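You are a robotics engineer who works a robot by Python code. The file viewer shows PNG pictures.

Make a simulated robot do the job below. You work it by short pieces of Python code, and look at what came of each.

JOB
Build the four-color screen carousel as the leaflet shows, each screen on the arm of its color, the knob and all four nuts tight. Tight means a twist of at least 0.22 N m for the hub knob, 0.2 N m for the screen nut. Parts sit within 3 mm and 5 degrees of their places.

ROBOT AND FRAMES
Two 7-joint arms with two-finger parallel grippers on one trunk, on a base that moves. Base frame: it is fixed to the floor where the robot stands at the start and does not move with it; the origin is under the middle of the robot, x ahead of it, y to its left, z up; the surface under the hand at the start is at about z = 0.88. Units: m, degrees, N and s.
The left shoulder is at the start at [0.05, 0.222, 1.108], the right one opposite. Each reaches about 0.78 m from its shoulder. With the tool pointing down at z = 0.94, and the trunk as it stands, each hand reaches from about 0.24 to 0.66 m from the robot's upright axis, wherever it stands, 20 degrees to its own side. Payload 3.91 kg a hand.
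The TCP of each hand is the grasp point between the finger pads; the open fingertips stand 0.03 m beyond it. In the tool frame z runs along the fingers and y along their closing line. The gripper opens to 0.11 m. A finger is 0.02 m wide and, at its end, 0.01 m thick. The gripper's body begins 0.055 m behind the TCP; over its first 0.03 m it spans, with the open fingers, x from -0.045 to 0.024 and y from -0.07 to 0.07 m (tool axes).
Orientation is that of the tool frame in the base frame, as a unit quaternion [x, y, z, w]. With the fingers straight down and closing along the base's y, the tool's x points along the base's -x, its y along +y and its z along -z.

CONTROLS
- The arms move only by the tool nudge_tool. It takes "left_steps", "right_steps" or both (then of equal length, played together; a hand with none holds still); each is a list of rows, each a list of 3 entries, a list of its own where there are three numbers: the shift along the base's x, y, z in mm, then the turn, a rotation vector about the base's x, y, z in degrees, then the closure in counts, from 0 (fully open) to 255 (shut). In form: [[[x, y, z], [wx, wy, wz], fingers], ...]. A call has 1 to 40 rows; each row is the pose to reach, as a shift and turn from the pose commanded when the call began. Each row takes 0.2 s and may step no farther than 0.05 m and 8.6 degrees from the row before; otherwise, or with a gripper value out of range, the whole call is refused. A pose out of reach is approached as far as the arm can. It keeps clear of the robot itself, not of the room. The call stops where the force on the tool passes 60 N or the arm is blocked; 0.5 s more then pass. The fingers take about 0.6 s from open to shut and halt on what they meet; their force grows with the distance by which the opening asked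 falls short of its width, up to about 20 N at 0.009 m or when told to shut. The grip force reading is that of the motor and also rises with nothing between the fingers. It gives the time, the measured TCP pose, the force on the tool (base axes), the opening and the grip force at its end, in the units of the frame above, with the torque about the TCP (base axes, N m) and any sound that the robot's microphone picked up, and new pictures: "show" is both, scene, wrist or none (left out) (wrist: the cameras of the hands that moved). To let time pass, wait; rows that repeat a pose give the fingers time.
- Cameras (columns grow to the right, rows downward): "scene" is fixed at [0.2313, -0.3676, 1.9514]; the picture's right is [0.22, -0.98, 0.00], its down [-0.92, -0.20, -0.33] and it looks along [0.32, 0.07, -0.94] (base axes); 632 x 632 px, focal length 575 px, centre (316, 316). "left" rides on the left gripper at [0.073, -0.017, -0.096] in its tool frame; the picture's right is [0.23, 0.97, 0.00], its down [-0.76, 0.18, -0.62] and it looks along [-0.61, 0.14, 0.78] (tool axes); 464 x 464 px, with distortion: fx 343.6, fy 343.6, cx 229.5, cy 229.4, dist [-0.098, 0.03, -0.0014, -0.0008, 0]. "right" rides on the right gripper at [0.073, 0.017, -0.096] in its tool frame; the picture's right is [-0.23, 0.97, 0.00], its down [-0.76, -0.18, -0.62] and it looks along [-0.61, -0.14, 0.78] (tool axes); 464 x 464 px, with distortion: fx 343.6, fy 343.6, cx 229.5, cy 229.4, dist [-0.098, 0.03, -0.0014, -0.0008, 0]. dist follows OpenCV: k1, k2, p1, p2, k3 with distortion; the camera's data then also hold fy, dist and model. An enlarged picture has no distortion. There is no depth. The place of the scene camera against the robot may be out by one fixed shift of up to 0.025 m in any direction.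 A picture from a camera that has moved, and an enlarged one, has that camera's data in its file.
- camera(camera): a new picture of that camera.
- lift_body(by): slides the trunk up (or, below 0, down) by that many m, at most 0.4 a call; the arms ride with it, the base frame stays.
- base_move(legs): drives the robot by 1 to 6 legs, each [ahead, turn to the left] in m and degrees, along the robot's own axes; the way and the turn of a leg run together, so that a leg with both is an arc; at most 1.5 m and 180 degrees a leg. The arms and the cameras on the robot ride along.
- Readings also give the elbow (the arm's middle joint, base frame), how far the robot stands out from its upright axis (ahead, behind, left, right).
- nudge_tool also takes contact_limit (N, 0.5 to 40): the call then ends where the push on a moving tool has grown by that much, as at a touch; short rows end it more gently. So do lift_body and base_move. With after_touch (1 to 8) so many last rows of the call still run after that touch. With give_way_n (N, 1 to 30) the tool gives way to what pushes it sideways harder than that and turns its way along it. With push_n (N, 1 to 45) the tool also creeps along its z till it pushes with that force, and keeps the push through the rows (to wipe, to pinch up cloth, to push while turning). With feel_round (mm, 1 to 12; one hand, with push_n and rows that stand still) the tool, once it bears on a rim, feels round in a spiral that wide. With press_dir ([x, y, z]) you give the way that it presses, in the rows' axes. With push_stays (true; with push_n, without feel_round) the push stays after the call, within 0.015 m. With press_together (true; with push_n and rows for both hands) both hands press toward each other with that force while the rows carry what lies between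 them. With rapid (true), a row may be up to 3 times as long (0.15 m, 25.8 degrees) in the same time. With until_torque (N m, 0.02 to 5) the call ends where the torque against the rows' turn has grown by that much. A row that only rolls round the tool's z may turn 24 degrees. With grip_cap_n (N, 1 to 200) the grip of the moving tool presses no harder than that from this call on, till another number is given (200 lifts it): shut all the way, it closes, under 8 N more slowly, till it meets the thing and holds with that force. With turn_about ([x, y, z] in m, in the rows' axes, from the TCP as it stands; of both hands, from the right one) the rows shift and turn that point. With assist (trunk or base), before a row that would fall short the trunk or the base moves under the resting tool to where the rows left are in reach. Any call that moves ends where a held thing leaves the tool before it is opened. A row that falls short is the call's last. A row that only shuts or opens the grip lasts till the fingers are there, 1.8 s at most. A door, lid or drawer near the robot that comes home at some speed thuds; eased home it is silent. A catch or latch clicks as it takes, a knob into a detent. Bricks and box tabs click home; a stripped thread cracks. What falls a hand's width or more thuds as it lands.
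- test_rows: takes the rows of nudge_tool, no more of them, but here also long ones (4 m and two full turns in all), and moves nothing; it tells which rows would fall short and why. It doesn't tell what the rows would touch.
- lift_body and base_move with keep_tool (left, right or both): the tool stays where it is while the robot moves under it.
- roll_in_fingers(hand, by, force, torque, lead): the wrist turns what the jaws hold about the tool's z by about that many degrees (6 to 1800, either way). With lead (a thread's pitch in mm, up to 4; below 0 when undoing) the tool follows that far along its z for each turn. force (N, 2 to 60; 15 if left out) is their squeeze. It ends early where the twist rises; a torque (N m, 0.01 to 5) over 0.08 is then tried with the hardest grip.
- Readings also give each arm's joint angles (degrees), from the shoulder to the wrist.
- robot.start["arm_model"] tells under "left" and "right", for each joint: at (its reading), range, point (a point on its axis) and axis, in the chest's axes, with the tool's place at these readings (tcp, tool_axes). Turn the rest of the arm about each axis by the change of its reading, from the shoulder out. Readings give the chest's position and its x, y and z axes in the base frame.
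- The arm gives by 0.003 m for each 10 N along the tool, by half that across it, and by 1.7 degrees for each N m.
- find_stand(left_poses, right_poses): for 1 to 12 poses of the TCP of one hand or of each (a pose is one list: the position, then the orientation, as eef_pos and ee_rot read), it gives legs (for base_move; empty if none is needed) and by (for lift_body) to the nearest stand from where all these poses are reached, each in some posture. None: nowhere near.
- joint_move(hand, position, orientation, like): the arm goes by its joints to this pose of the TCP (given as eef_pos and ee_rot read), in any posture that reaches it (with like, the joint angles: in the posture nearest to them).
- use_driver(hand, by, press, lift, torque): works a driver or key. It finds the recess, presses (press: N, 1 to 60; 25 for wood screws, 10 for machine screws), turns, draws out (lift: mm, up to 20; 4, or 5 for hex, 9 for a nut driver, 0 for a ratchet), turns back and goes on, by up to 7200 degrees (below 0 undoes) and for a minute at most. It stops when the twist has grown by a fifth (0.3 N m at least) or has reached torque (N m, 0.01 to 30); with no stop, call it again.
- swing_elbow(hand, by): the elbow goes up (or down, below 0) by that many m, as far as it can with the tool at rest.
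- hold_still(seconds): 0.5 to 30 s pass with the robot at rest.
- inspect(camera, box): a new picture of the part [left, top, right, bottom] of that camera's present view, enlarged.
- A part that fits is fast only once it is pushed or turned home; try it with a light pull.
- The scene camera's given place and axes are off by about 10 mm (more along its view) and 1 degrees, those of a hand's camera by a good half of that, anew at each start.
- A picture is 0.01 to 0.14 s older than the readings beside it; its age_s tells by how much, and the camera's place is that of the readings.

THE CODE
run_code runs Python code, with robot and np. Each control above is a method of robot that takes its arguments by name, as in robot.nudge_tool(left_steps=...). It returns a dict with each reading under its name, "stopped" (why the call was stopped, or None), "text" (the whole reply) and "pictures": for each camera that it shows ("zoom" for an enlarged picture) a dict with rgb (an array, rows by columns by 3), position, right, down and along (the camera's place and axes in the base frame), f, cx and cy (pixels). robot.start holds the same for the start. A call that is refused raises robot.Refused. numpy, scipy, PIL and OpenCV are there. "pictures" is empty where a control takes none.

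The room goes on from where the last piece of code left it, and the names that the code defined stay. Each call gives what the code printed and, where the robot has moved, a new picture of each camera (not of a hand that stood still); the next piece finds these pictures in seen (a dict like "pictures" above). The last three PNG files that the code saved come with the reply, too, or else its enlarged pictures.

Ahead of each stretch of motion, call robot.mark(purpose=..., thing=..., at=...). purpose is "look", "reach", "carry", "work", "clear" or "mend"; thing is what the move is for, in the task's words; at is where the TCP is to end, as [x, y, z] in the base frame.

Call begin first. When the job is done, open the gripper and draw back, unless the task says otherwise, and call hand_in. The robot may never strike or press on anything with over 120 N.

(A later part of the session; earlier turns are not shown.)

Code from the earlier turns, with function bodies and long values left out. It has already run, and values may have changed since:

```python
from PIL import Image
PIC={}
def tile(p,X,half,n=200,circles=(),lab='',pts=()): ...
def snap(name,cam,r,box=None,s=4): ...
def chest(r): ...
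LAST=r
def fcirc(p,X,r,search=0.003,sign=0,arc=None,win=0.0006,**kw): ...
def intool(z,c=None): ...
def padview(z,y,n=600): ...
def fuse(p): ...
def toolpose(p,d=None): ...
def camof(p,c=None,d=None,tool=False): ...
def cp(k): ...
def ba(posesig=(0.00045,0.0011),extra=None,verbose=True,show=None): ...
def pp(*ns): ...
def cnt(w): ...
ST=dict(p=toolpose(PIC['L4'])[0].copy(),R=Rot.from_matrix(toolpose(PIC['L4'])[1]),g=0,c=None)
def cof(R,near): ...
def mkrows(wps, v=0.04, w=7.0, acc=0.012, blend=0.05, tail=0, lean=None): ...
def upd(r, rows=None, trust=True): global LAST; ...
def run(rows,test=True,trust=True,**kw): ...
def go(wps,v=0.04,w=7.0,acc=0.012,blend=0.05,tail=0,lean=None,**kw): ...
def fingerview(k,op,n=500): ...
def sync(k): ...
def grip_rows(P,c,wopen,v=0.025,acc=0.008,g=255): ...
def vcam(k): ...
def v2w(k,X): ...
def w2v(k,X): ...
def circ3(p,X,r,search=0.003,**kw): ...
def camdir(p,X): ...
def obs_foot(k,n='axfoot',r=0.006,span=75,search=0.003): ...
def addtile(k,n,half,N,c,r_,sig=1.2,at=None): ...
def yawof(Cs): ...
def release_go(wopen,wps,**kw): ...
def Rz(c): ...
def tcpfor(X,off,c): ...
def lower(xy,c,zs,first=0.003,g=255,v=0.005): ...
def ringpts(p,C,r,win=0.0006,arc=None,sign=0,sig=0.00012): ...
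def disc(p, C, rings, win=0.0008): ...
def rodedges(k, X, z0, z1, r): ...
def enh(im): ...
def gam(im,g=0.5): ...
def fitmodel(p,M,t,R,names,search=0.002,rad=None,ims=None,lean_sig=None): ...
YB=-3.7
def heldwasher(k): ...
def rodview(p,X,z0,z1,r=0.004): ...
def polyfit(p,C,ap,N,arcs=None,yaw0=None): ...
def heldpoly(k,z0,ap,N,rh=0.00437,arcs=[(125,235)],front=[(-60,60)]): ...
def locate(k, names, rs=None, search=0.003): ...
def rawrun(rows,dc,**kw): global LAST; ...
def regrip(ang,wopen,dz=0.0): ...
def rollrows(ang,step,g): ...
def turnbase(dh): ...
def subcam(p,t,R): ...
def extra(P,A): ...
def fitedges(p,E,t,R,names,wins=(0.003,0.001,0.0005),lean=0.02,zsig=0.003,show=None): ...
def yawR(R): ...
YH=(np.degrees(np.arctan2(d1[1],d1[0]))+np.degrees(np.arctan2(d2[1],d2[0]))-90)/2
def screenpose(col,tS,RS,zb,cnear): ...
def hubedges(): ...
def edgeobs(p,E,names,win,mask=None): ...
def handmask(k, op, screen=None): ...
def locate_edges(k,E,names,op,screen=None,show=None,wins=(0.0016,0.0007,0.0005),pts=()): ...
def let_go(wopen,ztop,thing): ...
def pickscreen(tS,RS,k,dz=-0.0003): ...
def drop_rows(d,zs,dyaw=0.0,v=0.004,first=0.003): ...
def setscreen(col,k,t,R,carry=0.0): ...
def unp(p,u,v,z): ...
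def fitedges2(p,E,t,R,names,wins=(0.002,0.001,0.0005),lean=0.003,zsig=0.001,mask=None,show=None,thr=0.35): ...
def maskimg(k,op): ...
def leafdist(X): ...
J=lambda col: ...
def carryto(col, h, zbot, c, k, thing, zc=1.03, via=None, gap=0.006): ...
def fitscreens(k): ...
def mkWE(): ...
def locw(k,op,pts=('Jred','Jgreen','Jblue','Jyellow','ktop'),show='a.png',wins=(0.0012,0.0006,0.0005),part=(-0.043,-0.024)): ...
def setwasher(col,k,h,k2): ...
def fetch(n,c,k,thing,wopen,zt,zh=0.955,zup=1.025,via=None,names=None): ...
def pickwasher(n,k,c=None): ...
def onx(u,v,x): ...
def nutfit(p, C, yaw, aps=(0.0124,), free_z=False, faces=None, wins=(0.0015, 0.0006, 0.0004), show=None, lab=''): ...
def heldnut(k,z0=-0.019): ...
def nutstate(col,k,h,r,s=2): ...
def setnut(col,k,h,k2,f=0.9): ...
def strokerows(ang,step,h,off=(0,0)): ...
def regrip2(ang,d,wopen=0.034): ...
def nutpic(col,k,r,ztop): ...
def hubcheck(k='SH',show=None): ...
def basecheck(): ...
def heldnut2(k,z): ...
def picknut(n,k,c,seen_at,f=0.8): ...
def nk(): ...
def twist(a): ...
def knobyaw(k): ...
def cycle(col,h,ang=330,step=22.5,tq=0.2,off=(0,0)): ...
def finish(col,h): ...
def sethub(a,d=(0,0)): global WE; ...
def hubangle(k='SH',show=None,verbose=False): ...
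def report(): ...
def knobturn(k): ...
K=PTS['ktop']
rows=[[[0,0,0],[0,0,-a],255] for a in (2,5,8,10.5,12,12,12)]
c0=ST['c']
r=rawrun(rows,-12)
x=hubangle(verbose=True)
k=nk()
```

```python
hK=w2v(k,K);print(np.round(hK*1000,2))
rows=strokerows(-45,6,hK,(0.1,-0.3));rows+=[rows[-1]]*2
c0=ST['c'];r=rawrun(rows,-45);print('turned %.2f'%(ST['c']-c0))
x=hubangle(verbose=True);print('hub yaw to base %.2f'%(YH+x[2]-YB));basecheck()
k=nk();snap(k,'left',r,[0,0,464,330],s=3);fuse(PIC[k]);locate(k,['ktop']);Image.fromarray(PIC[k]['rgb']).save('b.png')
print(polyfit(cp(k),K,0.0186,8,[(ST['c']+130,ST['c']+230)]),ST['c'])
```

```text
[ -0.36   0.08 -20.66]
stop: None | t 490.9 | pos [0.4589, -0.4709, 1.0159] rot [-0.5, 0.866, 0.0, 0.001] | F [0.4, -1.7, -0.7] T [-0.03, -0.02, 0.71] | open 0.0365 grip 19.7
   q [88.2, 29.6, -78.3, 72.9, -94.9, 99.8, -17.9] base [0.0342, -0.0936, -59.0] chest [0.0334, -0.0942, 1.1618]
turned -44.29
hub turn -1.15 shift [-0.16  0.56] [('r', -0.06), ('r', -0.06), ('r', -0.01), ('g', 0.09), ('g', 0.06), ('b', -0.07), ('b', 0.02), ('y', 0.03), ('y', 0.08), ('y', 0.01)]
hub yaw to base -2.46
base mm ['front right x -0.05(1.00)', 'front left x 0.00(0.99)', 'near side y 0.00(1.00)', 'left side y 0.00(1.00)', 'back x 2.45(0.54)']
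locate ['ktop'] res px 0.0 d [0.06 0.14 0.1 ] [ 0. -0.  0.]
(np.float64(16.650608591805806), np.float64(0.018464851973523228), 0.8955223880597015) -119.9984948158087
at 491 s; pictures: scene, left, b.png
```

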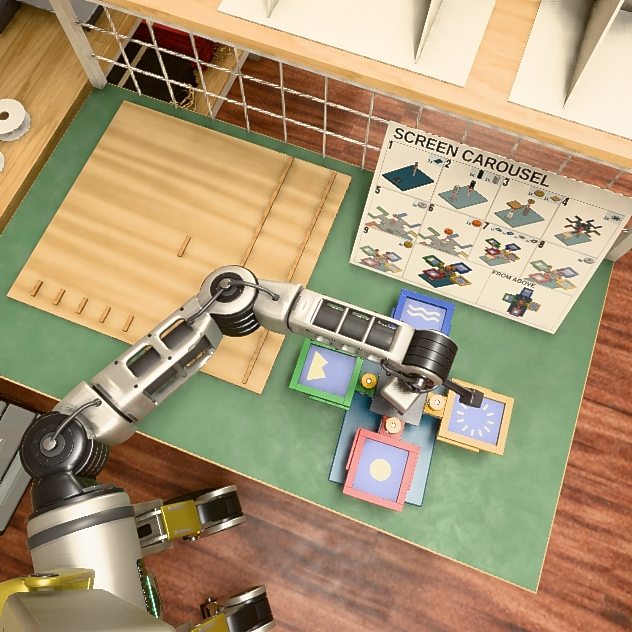

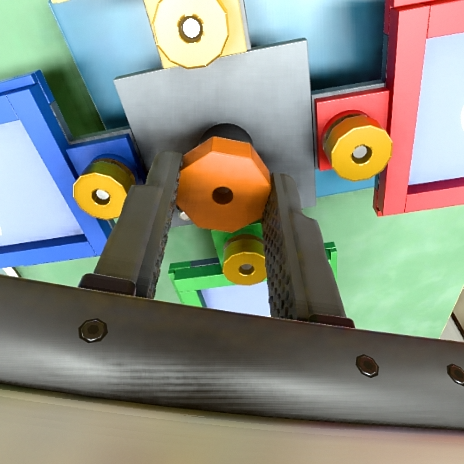

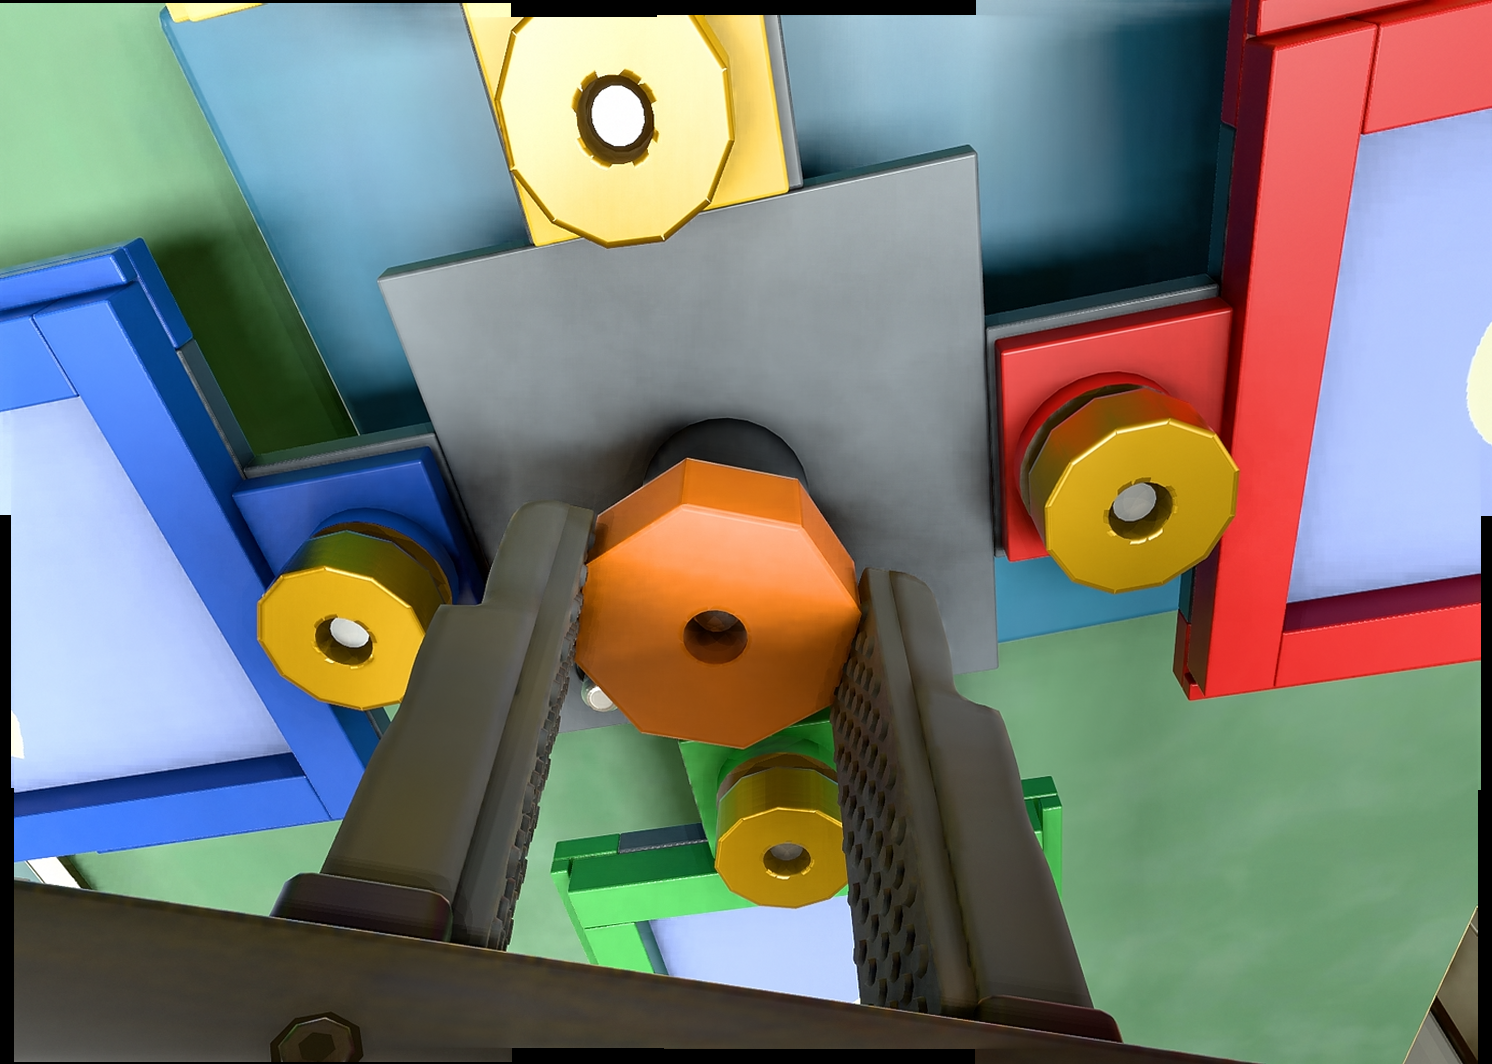

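```python
print([l for l in LAST['text'].split('\n') if 'sound' in l.lower() or 'crack' in l.lower()])
locw(k,0.0365,pts=('ktop',),show=None,part=(-0.034,-0.02))
def nutlook(k,col,z=0.9784):
    q=cp(k);C0=np.r_[J(col)[:2],z];C,rr,fr,_=fcirc(q,C0,0.00437,0.002)
    v=q['position']-C;a=np.degrees(np.arctan2(v[1],v[0]));y,ap,f2=polyfit(q,C,0.0128,12,[(a+100,a+260)])
    print(k,col,'off',np.round((C-C0)[:2]*1000,2),'r %.2f %.2f'%(rr*1000,fr),'yaw %.1f ap %.2f %.2f'%(y,ap*1000,f2))
    return C,y,tile(q,C,0.02,330,[(C,rr)],k+col,pts=[C+Rz(y+15+30*i)@[ap/np.cos(np.pi/12),0,0] for i in range(12)])
ims=[];NYW={}
for kk in (k,'SH'):
    for col in ('red','green','blue','yellow'):
        C,y,t=nutlook(kk,col);ims.append(t);NYW.setdefault(col,y)
Image.fromarray(np.vstack([np.hstack(ims[:4]),np.hstack(ims[4:])])).save('a.png');print(ST['c'])
```

```text
[]
locw [] 27 edges, median |e| 0.19 d [-0.03 -0.08  0.23] [-0.   -0.08  0.14]
L123 red off [-0.21  0.35] r 4.40 0.94 yaw 25.3 ap 13.07 0.98
L123 green off [0.23 0.43] r 4.33 0.96 yaw 6.7 ap 13.09 0.85
L123 blue off [0.46 0.11] r 4.40 0.93 yaw 26.4 ap 13.08 0.86
L123 yellow off [ 0.03 -0.1 ] r 4.42 0.53 yaw 19.4 ap 12.42 0.64
SH red off [ 0.43 -0.39] r 4.05 0.67 yaw 25.3 ap 12.10 0.79
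SH green off [ 0.85 -0.01] r 4.27 0.58 yaw 10.1 ap 11.98 0.56
SH blue off [2.13 1.43] r 4.57 0.45 yaw 5.8 ap 12.69 0.13
SH yellow off [ 0.56 -0.3 ] r 4.21 0.59 yaw 18.1 ap 12.16 0.44
-119.9984948158087
at 491 s; pictures: a.png
```

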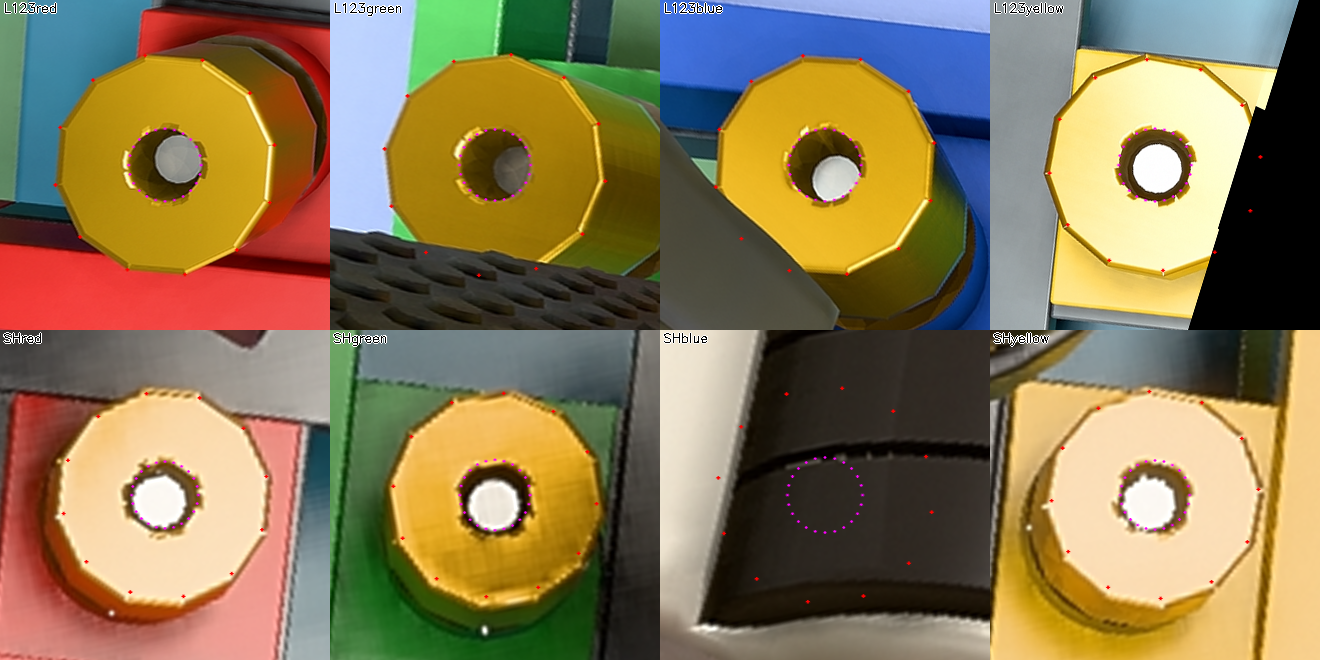

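```python
def hop(col,wopen=0.037):
    y=NYW[col];c=y+30*round((ST['c']-y)/30);T=J(col);g=cnt(wopen);p=ST['p']
    robot.mark(purpose='reach',thing='brass nut on the %s screen'%col,at=[float(T[0]),float(T[1]),0.998])
    r=go([(((p[0]+T[0])/2,(p[1]+T[1])/2,1.041),(ST['c']+c)/2,ST['g']),((T[0],T[1],1.034),c,g),((T[0],T[1],1.019),c,g)],v=0.028,acc=0.009,blend=0.03)
    k=nk();snap(k,'left',r,[0,0,464,330],s=3);fuse(PIC[k]);hubangle();locw(k,wopen,pts=('ktop',),part=(-0.06,-0.04));sync(k)
    C,y,t=nutlook(k,col,0.979);Image.fromarray(t).save('b.png');print('hand off nut',np.round((ST['p']-C)*1000,2),'c',ST['c']);return C,y
r=let_go(0.048,1.034,'hub knob')
C,y=hop('yellow')
```

```text
reading-expected mm [-0.9  1.6 -0.4] deg [-0.04 -0.16 -1.18]
stop: None | t 492.4 | pos [0.458, -0.4693, 1.0336] rot [-0.491, 0.871, -0.001, 0.001] | F [0.8, -0.9, 0.3] T [0.02, 0.03, -0.01] | open 0.0477 grip 0.0
   q [89.9, 29.2, -77.7, 72.3, -94.0, 101.6, -19.1] base [0.0342, -0.0936, -59.0] chest [0.0333, -0.0938, 1.1618]
    ["left joints allow a turn about the tool's z of: [150.0, -190.0]", 'stops so far: 1']
rows 6
   reading-expected mm [-0.6  0.7 -1. ] deg [ 0.16  0.2  -1.13]
stop: None | t 494.1 | pos [0.4507, -0.5285, 1.018] rot [-0.409, 0.913, 0.002, -0.001] | F [-0.3, 0.2, 0.4] T [0.0, -0.02, 0.03] | open 0.0364 grip 0.1
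   q [90.7, 15.3, -79.7, 49.9, -96.1, 98.6, -38.2] base [0.0342, -0.0936, -59.0] chest [0.0333, -0.0939, 1.1618]
    ["left joints allow a turn about the tool's z of: [130.0, -210.0]", 'stops so far: 1']
hub turn -1.13 shift [-0.16  0.57] 10
locw [] 27 edges, median |e| 0.08 d [ 0.19 -0.81  0.52] [ 0.02 -0.02  0.06]
sync mm [0.24 0.16 0.72] tilt deg [-0.25  0.16]
L124 yellow off [-0.    0.13] r 4.35 0.78 yaw 19.4 ap 13.05 0.80
hand off nut [ 0.08  0.21 40.47] c -131.6859595068497
at 494 s; pictures: scene, left, a.png, b.png
```

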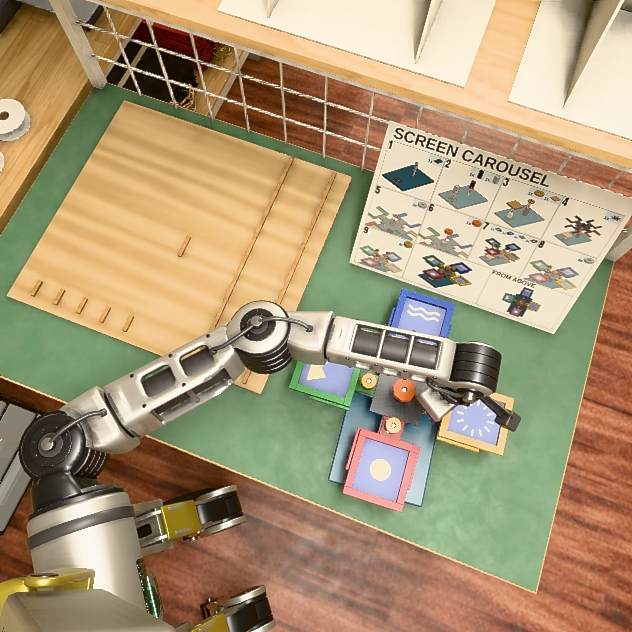

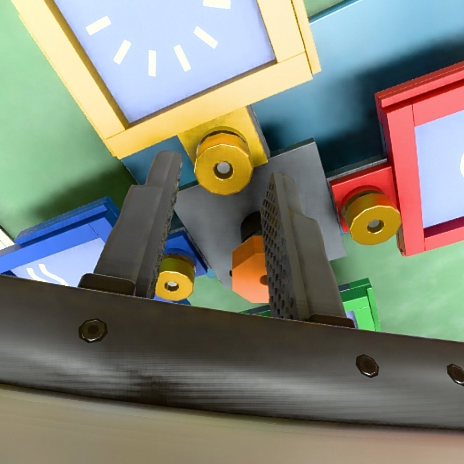

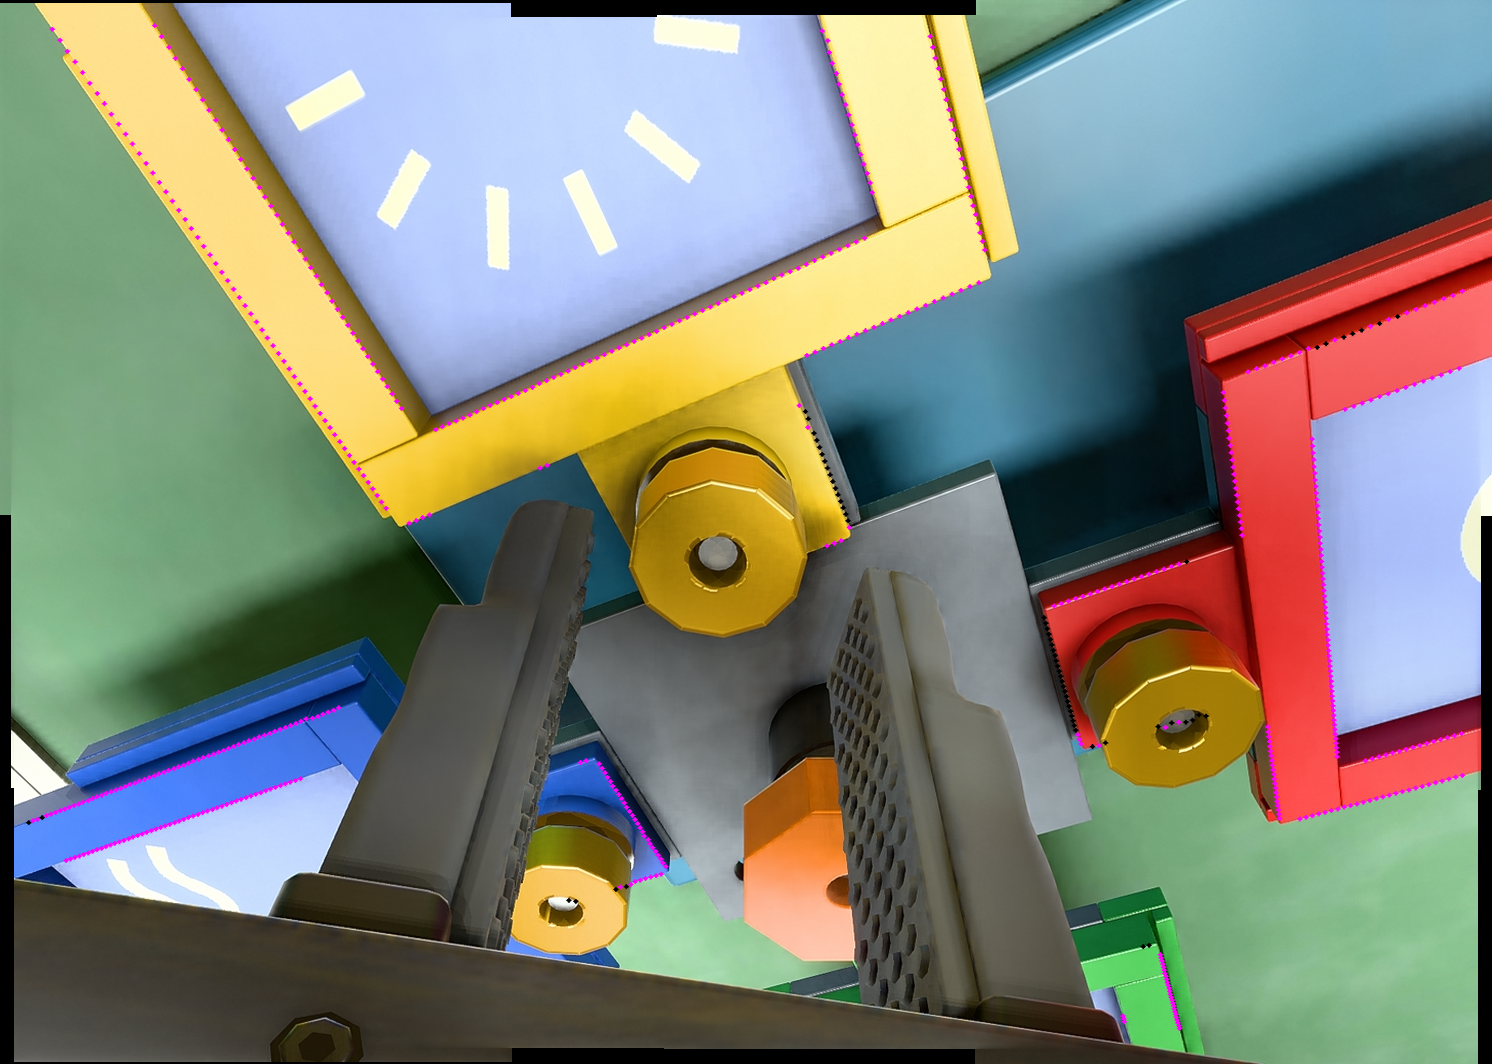

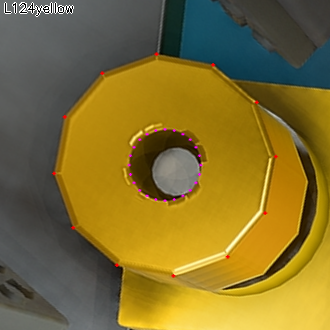

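```python
def look_turn(col):
    k=nk();snap(k,'left',LAST,[0,0,464,330],s=3);fuse(PIC[k]);x=hubangle();locw(k,0.025,pts=('ktop',),part=(-0.036,-0.018));sync(k)
    q=cp(k);C=fcirc(q,np.r_[J(col)[:2],0.979],0.00437,0.002)[0];c=ST['c'];y,ap,f2=polyfit(q,C,0.0128,12,[(c+125,c+235)])
    print('nut yaw %.1f (%.2f), to hub %.1f; hand c %.1f; hub to base %.2f'%(y,f2,y-x[2],c,YH+x[2]-YB));return y
def snug(col,C,y,a=14):
    c=y+30*round((ST['c']-y)/30)
    r=run(grip_rows([C[0],C[1],0.9978],c,0.037,v=0.010,acc=0.005))
    ST['fa']=LAST['left_joint angles'][6]-ST['c']
    robot.mark(purpose='work',thing='brass nut on the %s screen'%col,at=[float(C[0]),float(C[1]),0.9978])
    rows=[[[0,0,0],[0,0,-a*f],255] for f in (0.2,0.5,0.8,1,1,1)]
    r=rawrun(rows,-a);print('was %.1f'%y);look_turn(col);return r
r=snug('yellow',C,y)
```

```text
reading-expected mm [-0.5 -0.4 -1.5] deg [-0.22 -0.35  0.29]
stop: None | t 495.8 | pos [0.4508, -0.5295, 0.9963] rot [-0.42, 0.908, -0.003, 0.002] | F [1.0, 1.0, -0.4] T [-0.03, -0.04, -0.02] | open 0.0251 grip 19.9
   q [88.5, 16.1, -80.5, 51.7, -97.2, 96.0, -36.0] base [0.0342, -0.0936, -59.0] chest [0.0335, -0.0939, 1.1618]
    ["left joints allow a turn about the tool's z of: [130.0, -210.0]", 'stops so far: 1']
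stop: None | t 497.1 | pos [0.4516, -0.5302, 0.997] rot [-0.309, 0.951, -0.002, 0.002] | F [-1.2, 0.3, -0.8] T [-0.04, 0.0, 0.17] | open 0.026 grip 19.5
   q [88.6, 16.0, -80.9, 51.6, -96.8, 95.8, -49.6] base [0.0342, -0.0936, -59.0] chest [0.0332, -0.0938, 1.1618]
was 19.4
hub turn -1.16 shift [-0.16  0.57] 11
locw [] 26 edges, median |e| 0.08 d [-0.54 -0.21  0.11] [ 0.05 -0.01  0.02]
sync mm [-1.27  0.59 -0.26] tilt deg [ 0.21 -0.18]
nut yaw 19.2 (0.85), to hub 20.4; hand c -144.0; hub to base -2.47
at 497 s; pictures: scene, left, a.png
```

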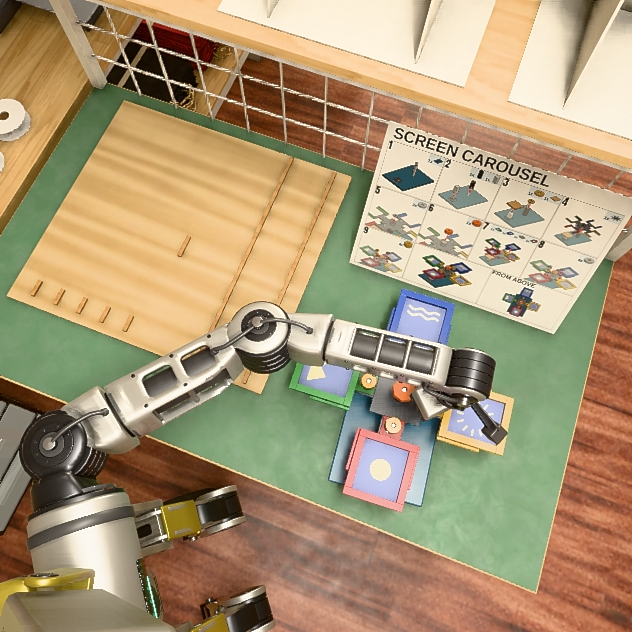

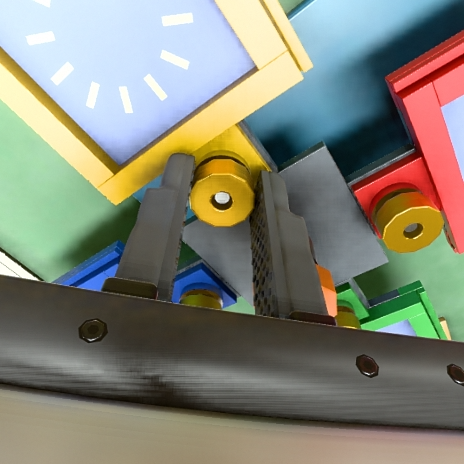

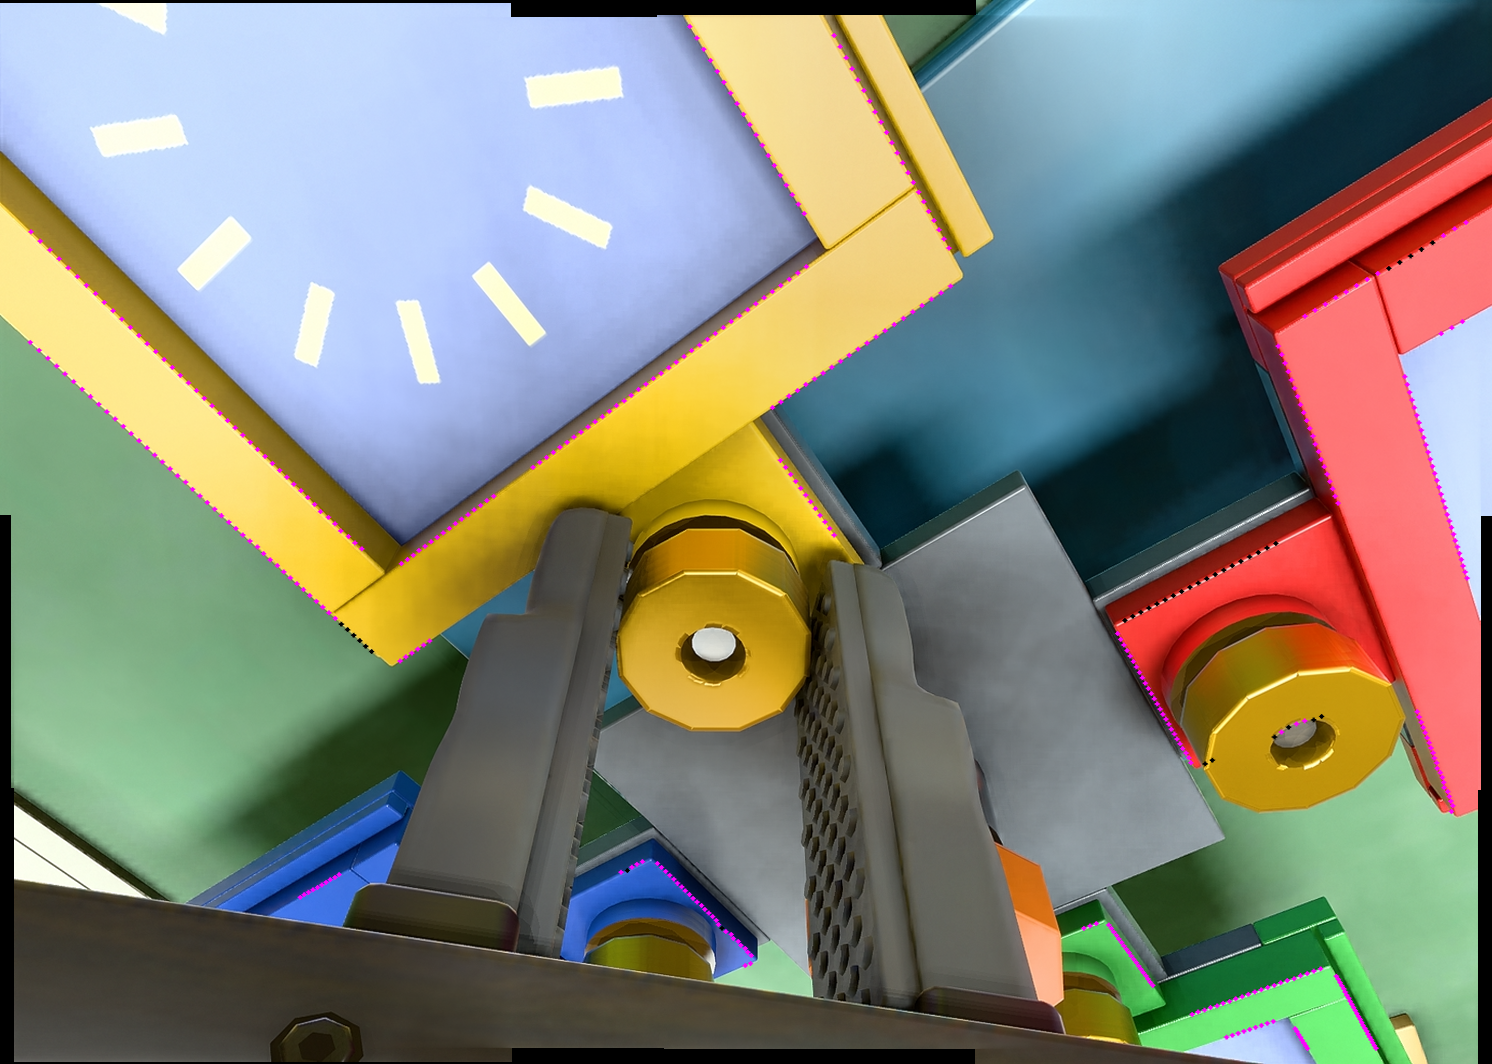

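```python
rows=[[[0,0,0],[0,0,-a],255] for a in (3,7,11,15,19,22,22,22)]
r=rawrun(rows,-22);y2=look_turn('yellow')
```

```text
stop: None | t 498.8 | pos [0.4513, -0.531, 0.9966] rot [-0.118, 0.993, 0.0, 0.0] | F [0.1, 0.3, 0.1] T [0.04, 0.08, 0.05] | open 0.0244 grip 20.5
   q [88.9, 16.1, -81.4, 51.4, -96.1, 95.7, -72.2] base [0.0341, -0.0936, -59.0] chest [0.0332, -0.0938, 1.1618]
hub turn -1.16 shift [-0.16  0.6 ] 10
locw [('ktop', [0.3, -0.3])] 22 edges, median |e| 0.12 d [-0.04  0.26 -0.39] [-0.03 -0.02  0.05]
sync mm [-0.2   1.78  0.11] tilt deg [ 0.01 -0.03]
nut yaw 19.4 (0.85), to hub 20.5; hand c -166.5; hub to base -2.48
at 499 s; pictures: scene, left, a.png
```

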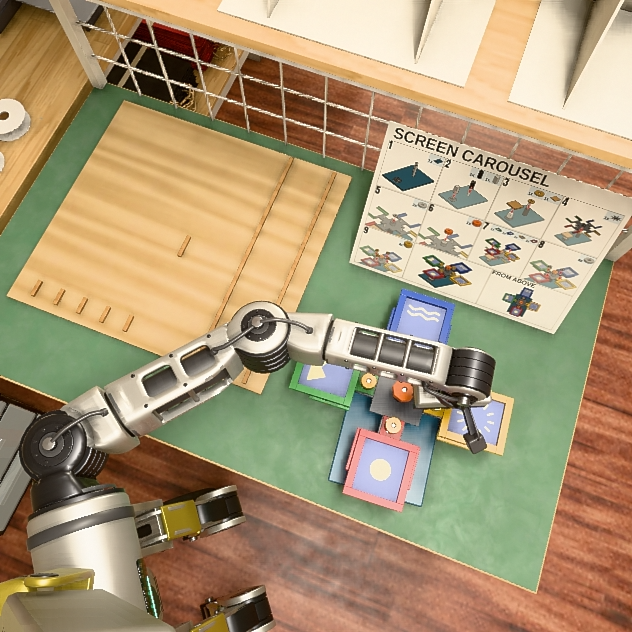

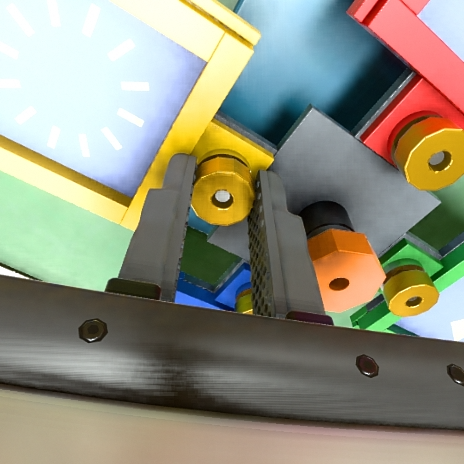

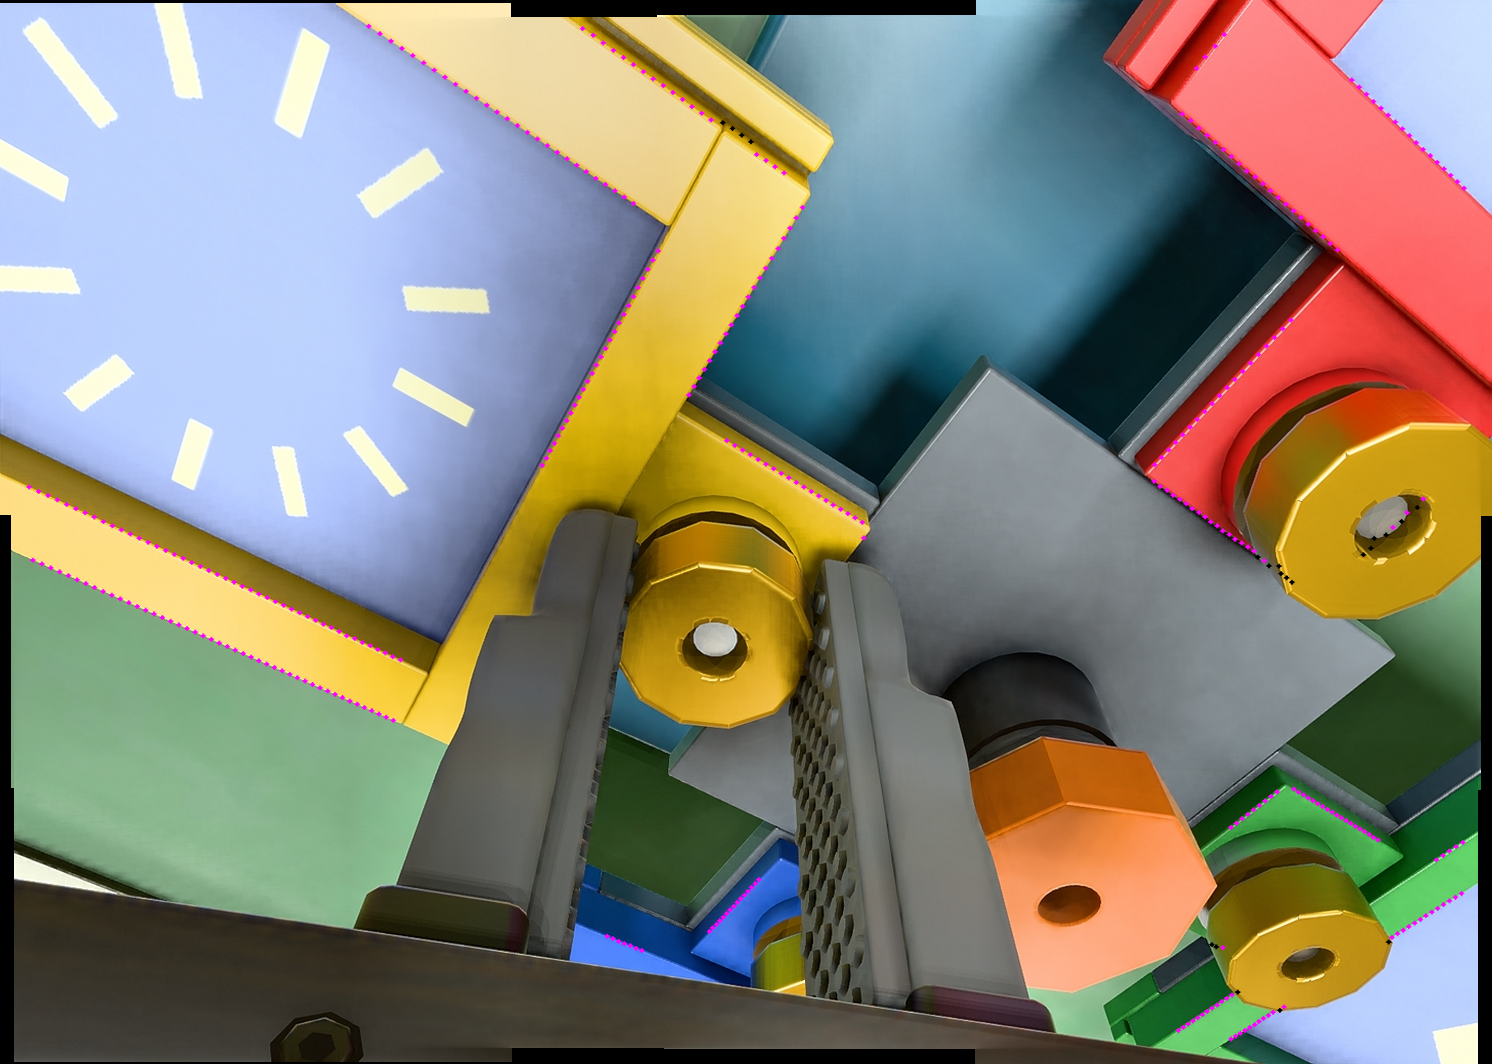

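```python
tg=np.array([0.995,-0.09])
robot.mark(purpose='work',thing='hub, squared to the base',at=[float(ST['p'][0]+0.0026),float(ST['p'][1]),float(ST['p'][2])])
def ease(d,a,fs=(0.25,0.55,0.8,1.0,1.0)):
    rows=[[[round(float(f*tg[0]*d),3),round(float(f*tg[1]*d),3),0],[0,0,round(a*f*f,3)],255] for f in fs]
    r=rawrun(rows,a);x=hubangle(verbose=True,show='a.png');basecheck();print('hub yaw to base %.2f'%(YH+x[2]-YB));report();return r
r=ease(4.5,1.0)
```

```text
stop: None | t 499.9 | pos [0.4515, -0.5289, 0.9964] rot [-0.121, 0.993, -0.001, -0.001] | F [-6.7, 1.6, 0.3] T [-0.02, 0.0, 0.01] | open 0.0245 grip 20.0
   q [88.8, 16.1, -81.3, 50.9, -95.9, 95.6, -72.3] base [0.0341, -0.0936, -59.0] chest [0.0321, -0.0941, 1.1615]
hub turn -0.72 shift [-0.14  0.56] [('r', -0.07), ('r', -0.07), ('r', -0.04), ('g', 0.11), ('g', 0.06), ('b', -0.09), ('b', 0.01), ('b', -0.0), ('y', 0.04), ('y', 0.09), ('y', -0.0)]
base mm ['front right x -0.05(1.00)', 'front left x 0.00(1.00)', 'near side y 0.00(1.00)', 'left side y 0.00(1.00)', 'back x -1.20(0.35)']
hub yaw to base -2.03
red hole off [-0.31  2.37] centre off 4.56 yaw off -1.73
green hole off [2.18 0.84] centre off 4.59 yaw off -1.86
blue hole off [-0.09 -2.11] centre off 5.10 yaw off -2.35
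yellow hole off [-2.57  1.02] centre off 4.88 yaw off -1.70
at 500 s; pictures: scene, a.png
```

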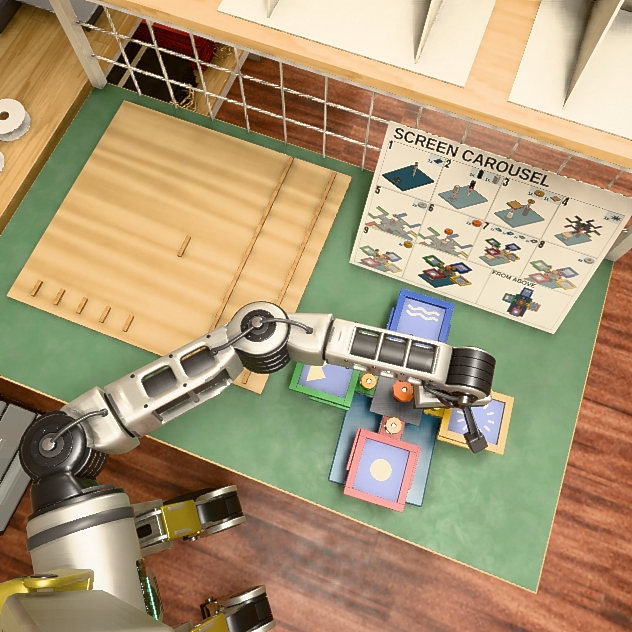

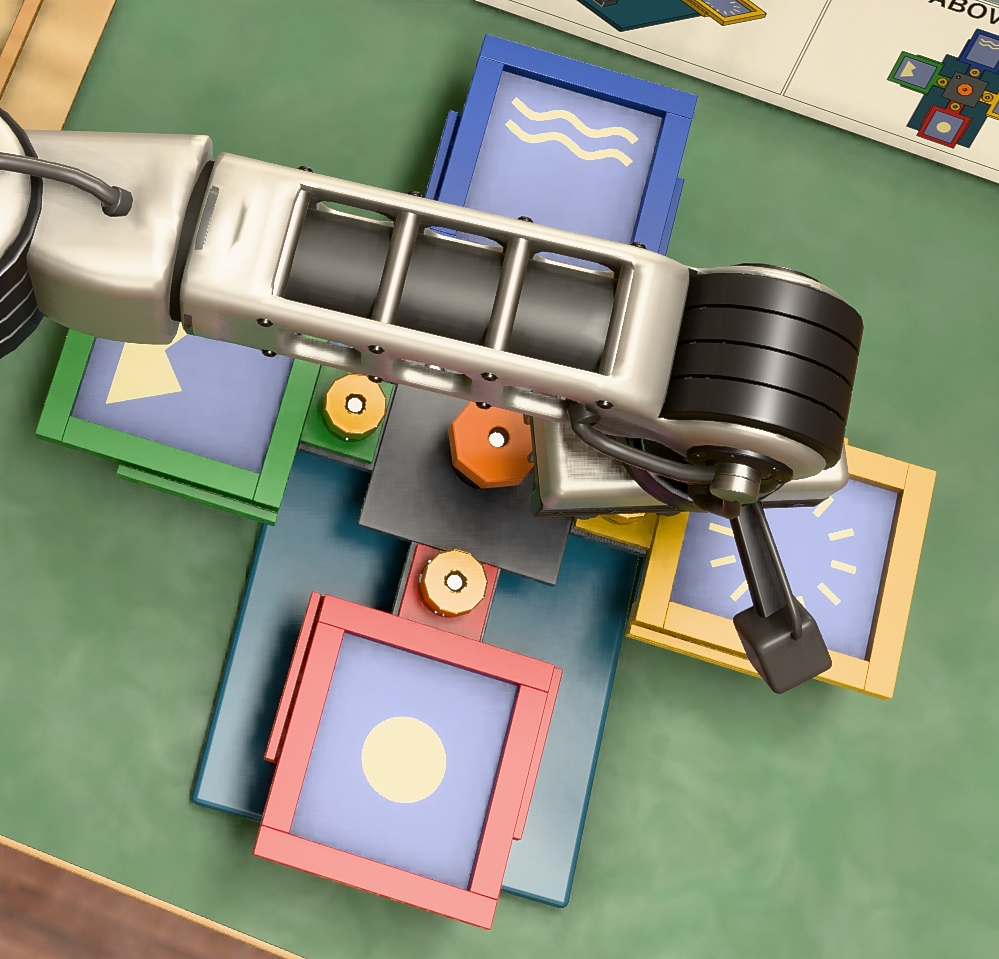

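```python
r=ease(2.4,1.5,(0.2,0.4,0.6,0.8,1.0,1.0,1.0))
```

```text
stop: None | t 501.4 | pos [0.4533, -0.5305, 0.9959] rot [-0.135, 0.991, 0.001, -0.004] | F [-7.4, 3.3, -1.1] T [0.14, 0.3, 0.02] | open 0.0245 grip 20.0
   q [88.8, 15.9, -81.3, 50.1, -95.8, 95.7, -71.2] base [0.0342, -0.0936, -59.0] chest [0.0322, -0.0942, 1.1615]
hub turn 0.83 shift [-0.08  0.51] [('r', 0.01), ('r', -0.04), ('r', -0.02), ('g', 0.09), ('g', -0.11), ('b', -0.13), ('b', -0.03), ('b', -0.02), ('y', 0.04), ('y', 0.04), ('y', -0.0)]
base mm ['front right x 0.00(1.00)', 'front left x 0.00(1.00)', 'near side y 0.00(1.00)', 'left side y 0.00(1.00)', 'back x 0.85(0.35)']
hub yaw to base -0.48
red hole off [-0.38  0.7 ] centre off 0.99 yaw off -0.17
green hole off [0.61 0.95] centre off 1.36 yaw off -0.30
blue hole off [ 0.13 -0.52] centre off 1.53 yaw off -0.79
yellow hole off [-0.9   0.83] centre off 1.38 yaw off -0.15
at 501 s; pictures: scene, a.png
```

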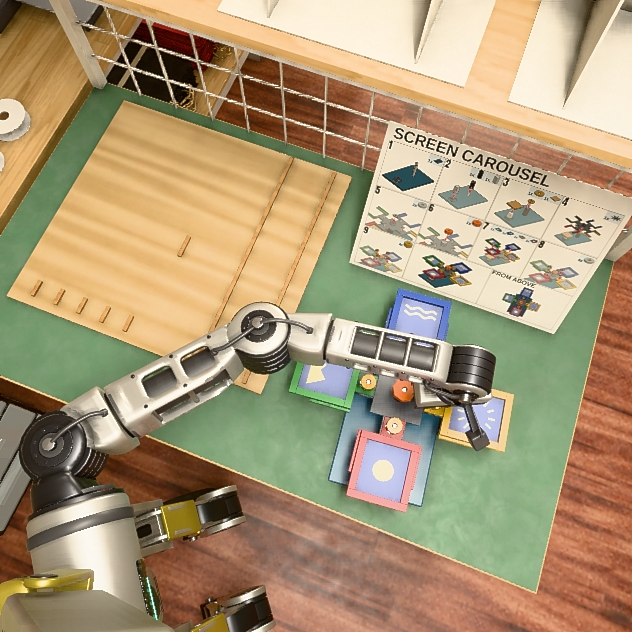

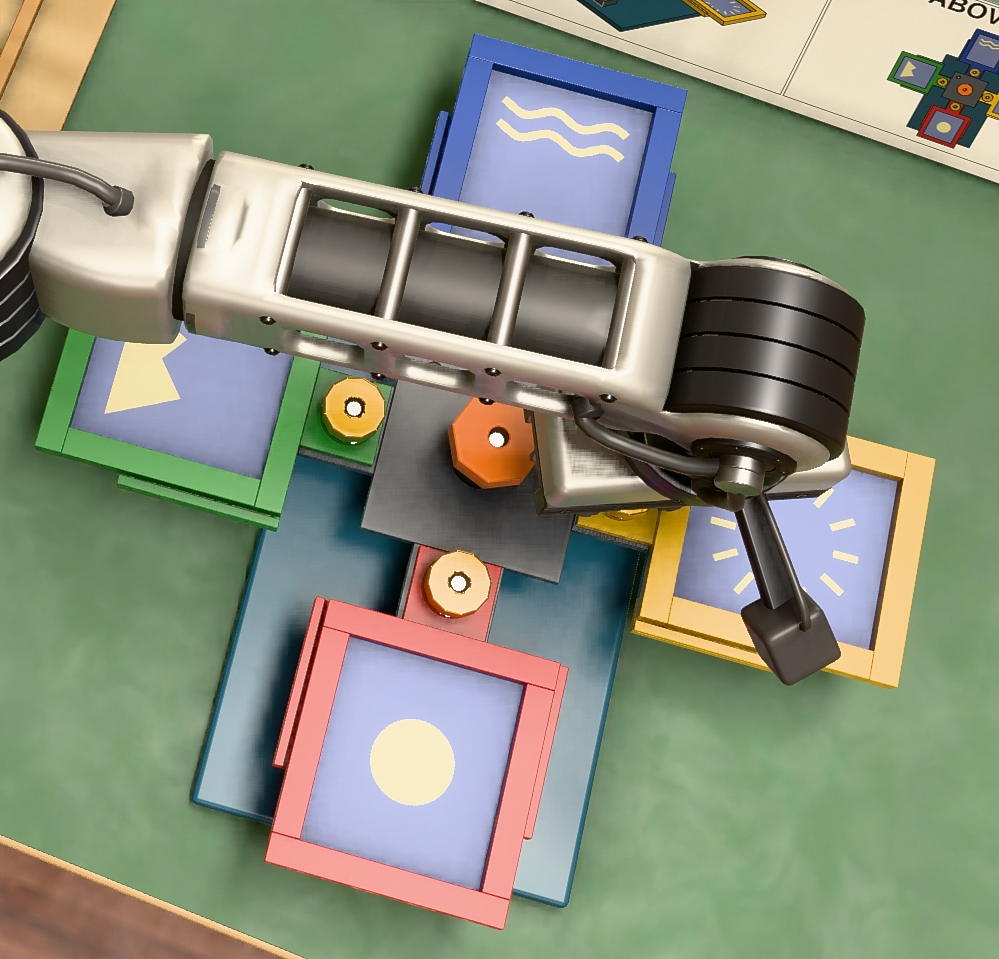

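```python
p=ST['p'].copy();g=cnt(0.037)
robot.mark(purpose='clear',thing='carousel',at=[0.47,-0.2,1.12])
rows=[[[0.3,0,0],[0,0,0.2],255],[[-2.5,1.0,0.3],[0,0,0.2],g],[[-3.5,1.5,0.6],[0,0,0.2],g]]
ST['g']=g
r=run(rows[:1]+[rows[1]],trust=False)
r=go([((p[0],p[1],1.035),ST['c'],g),((p[0],p[1]+0.03,1.09),ST['c']+5,cnt(0.06)),((0.47,-0.2,1.12),ST['c']+50,0)],v=0.04,acc=0.01,blend=0.03)
x=hubangle(verbose=True,show='a.png');basecheck();print('hub yaw to base %.2f'%(YH+x[2]-YB),'knob',knobturn('SH'));report()
```

```text
stop: None | t 502.4 | pos [0.4549, -0.5283, 0.9976] rot [-0.142, 0.99, 0.001, 0.001] | F [-0.2, -0.7, -0.2] T [0.01, -0.01, -0.01] | open 0.0374 grip 0.0
   q [88.9, 16.1, -81.4, 50.6, -96.1, 95.8, -70.3] base [0.0342, -0.0936, -59.0] chest [0.0333, -0.0945, 1.162]
    ["left joints allow a turn about the tool's z of: [100.0, -240.0]", 'stops so far: 1']
rows 14
   reading-expected mm [ 0.5 -0.8 -0.4] deg [-0.13 -0.22 -0.15]
stop: None | t 505.6 | pos [0.4705, -0.2008, 1.1196] rot [-0.546, 0.838, -0.002, 0.001] | F [0.1, -0.1, 0.8] T [-0.04, 0.02, -0.01] | open 0.1101 grip 0.1
   q [106.7, 77.3, -76.2, 122.0, -70.0, 113.0, -5.3] base [0.0342, -0.0936, -59.0] chest [0.0317, -0.0927, 1.1617]
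    ["left joints allow a turn about the tool's z of: [160.0, -180.0]", 'stops so far: 1']
hub turn 1.21 shift [-0.05  0.54] [('r', -0.05), ('r', -0.04), ('g', 0.05), ('g', -0.0), ('g', 0.0), ('b', -0.06), ('b', -0.01), ('b', -0.0), ('y', 0.04), ('y', 0.04), ('y', 0.03)]
base mm ['front right x 0.00(1.00)', 'front left x 0.00(1.00)', 'near side y 0.00(1.00)', 'left side y 0.00(1.00)', 'back x 0.00(1.00)']
hub yaw to base -0.11 knob -4.06
red hole off [-0.37  0.34] centre off 0.40 yaw off 0.20
green hole off [0.25 1.01] centre off 1.03 yaw off 0.07
blue hole off [ 0.19 -0.1 ] centre off 0.65 yaw off -0.42
yellow hole off [-0.48  0.83] centre off 0.84 yaw off 0.22
at 506 s; pictures: scene, left, a.png
```

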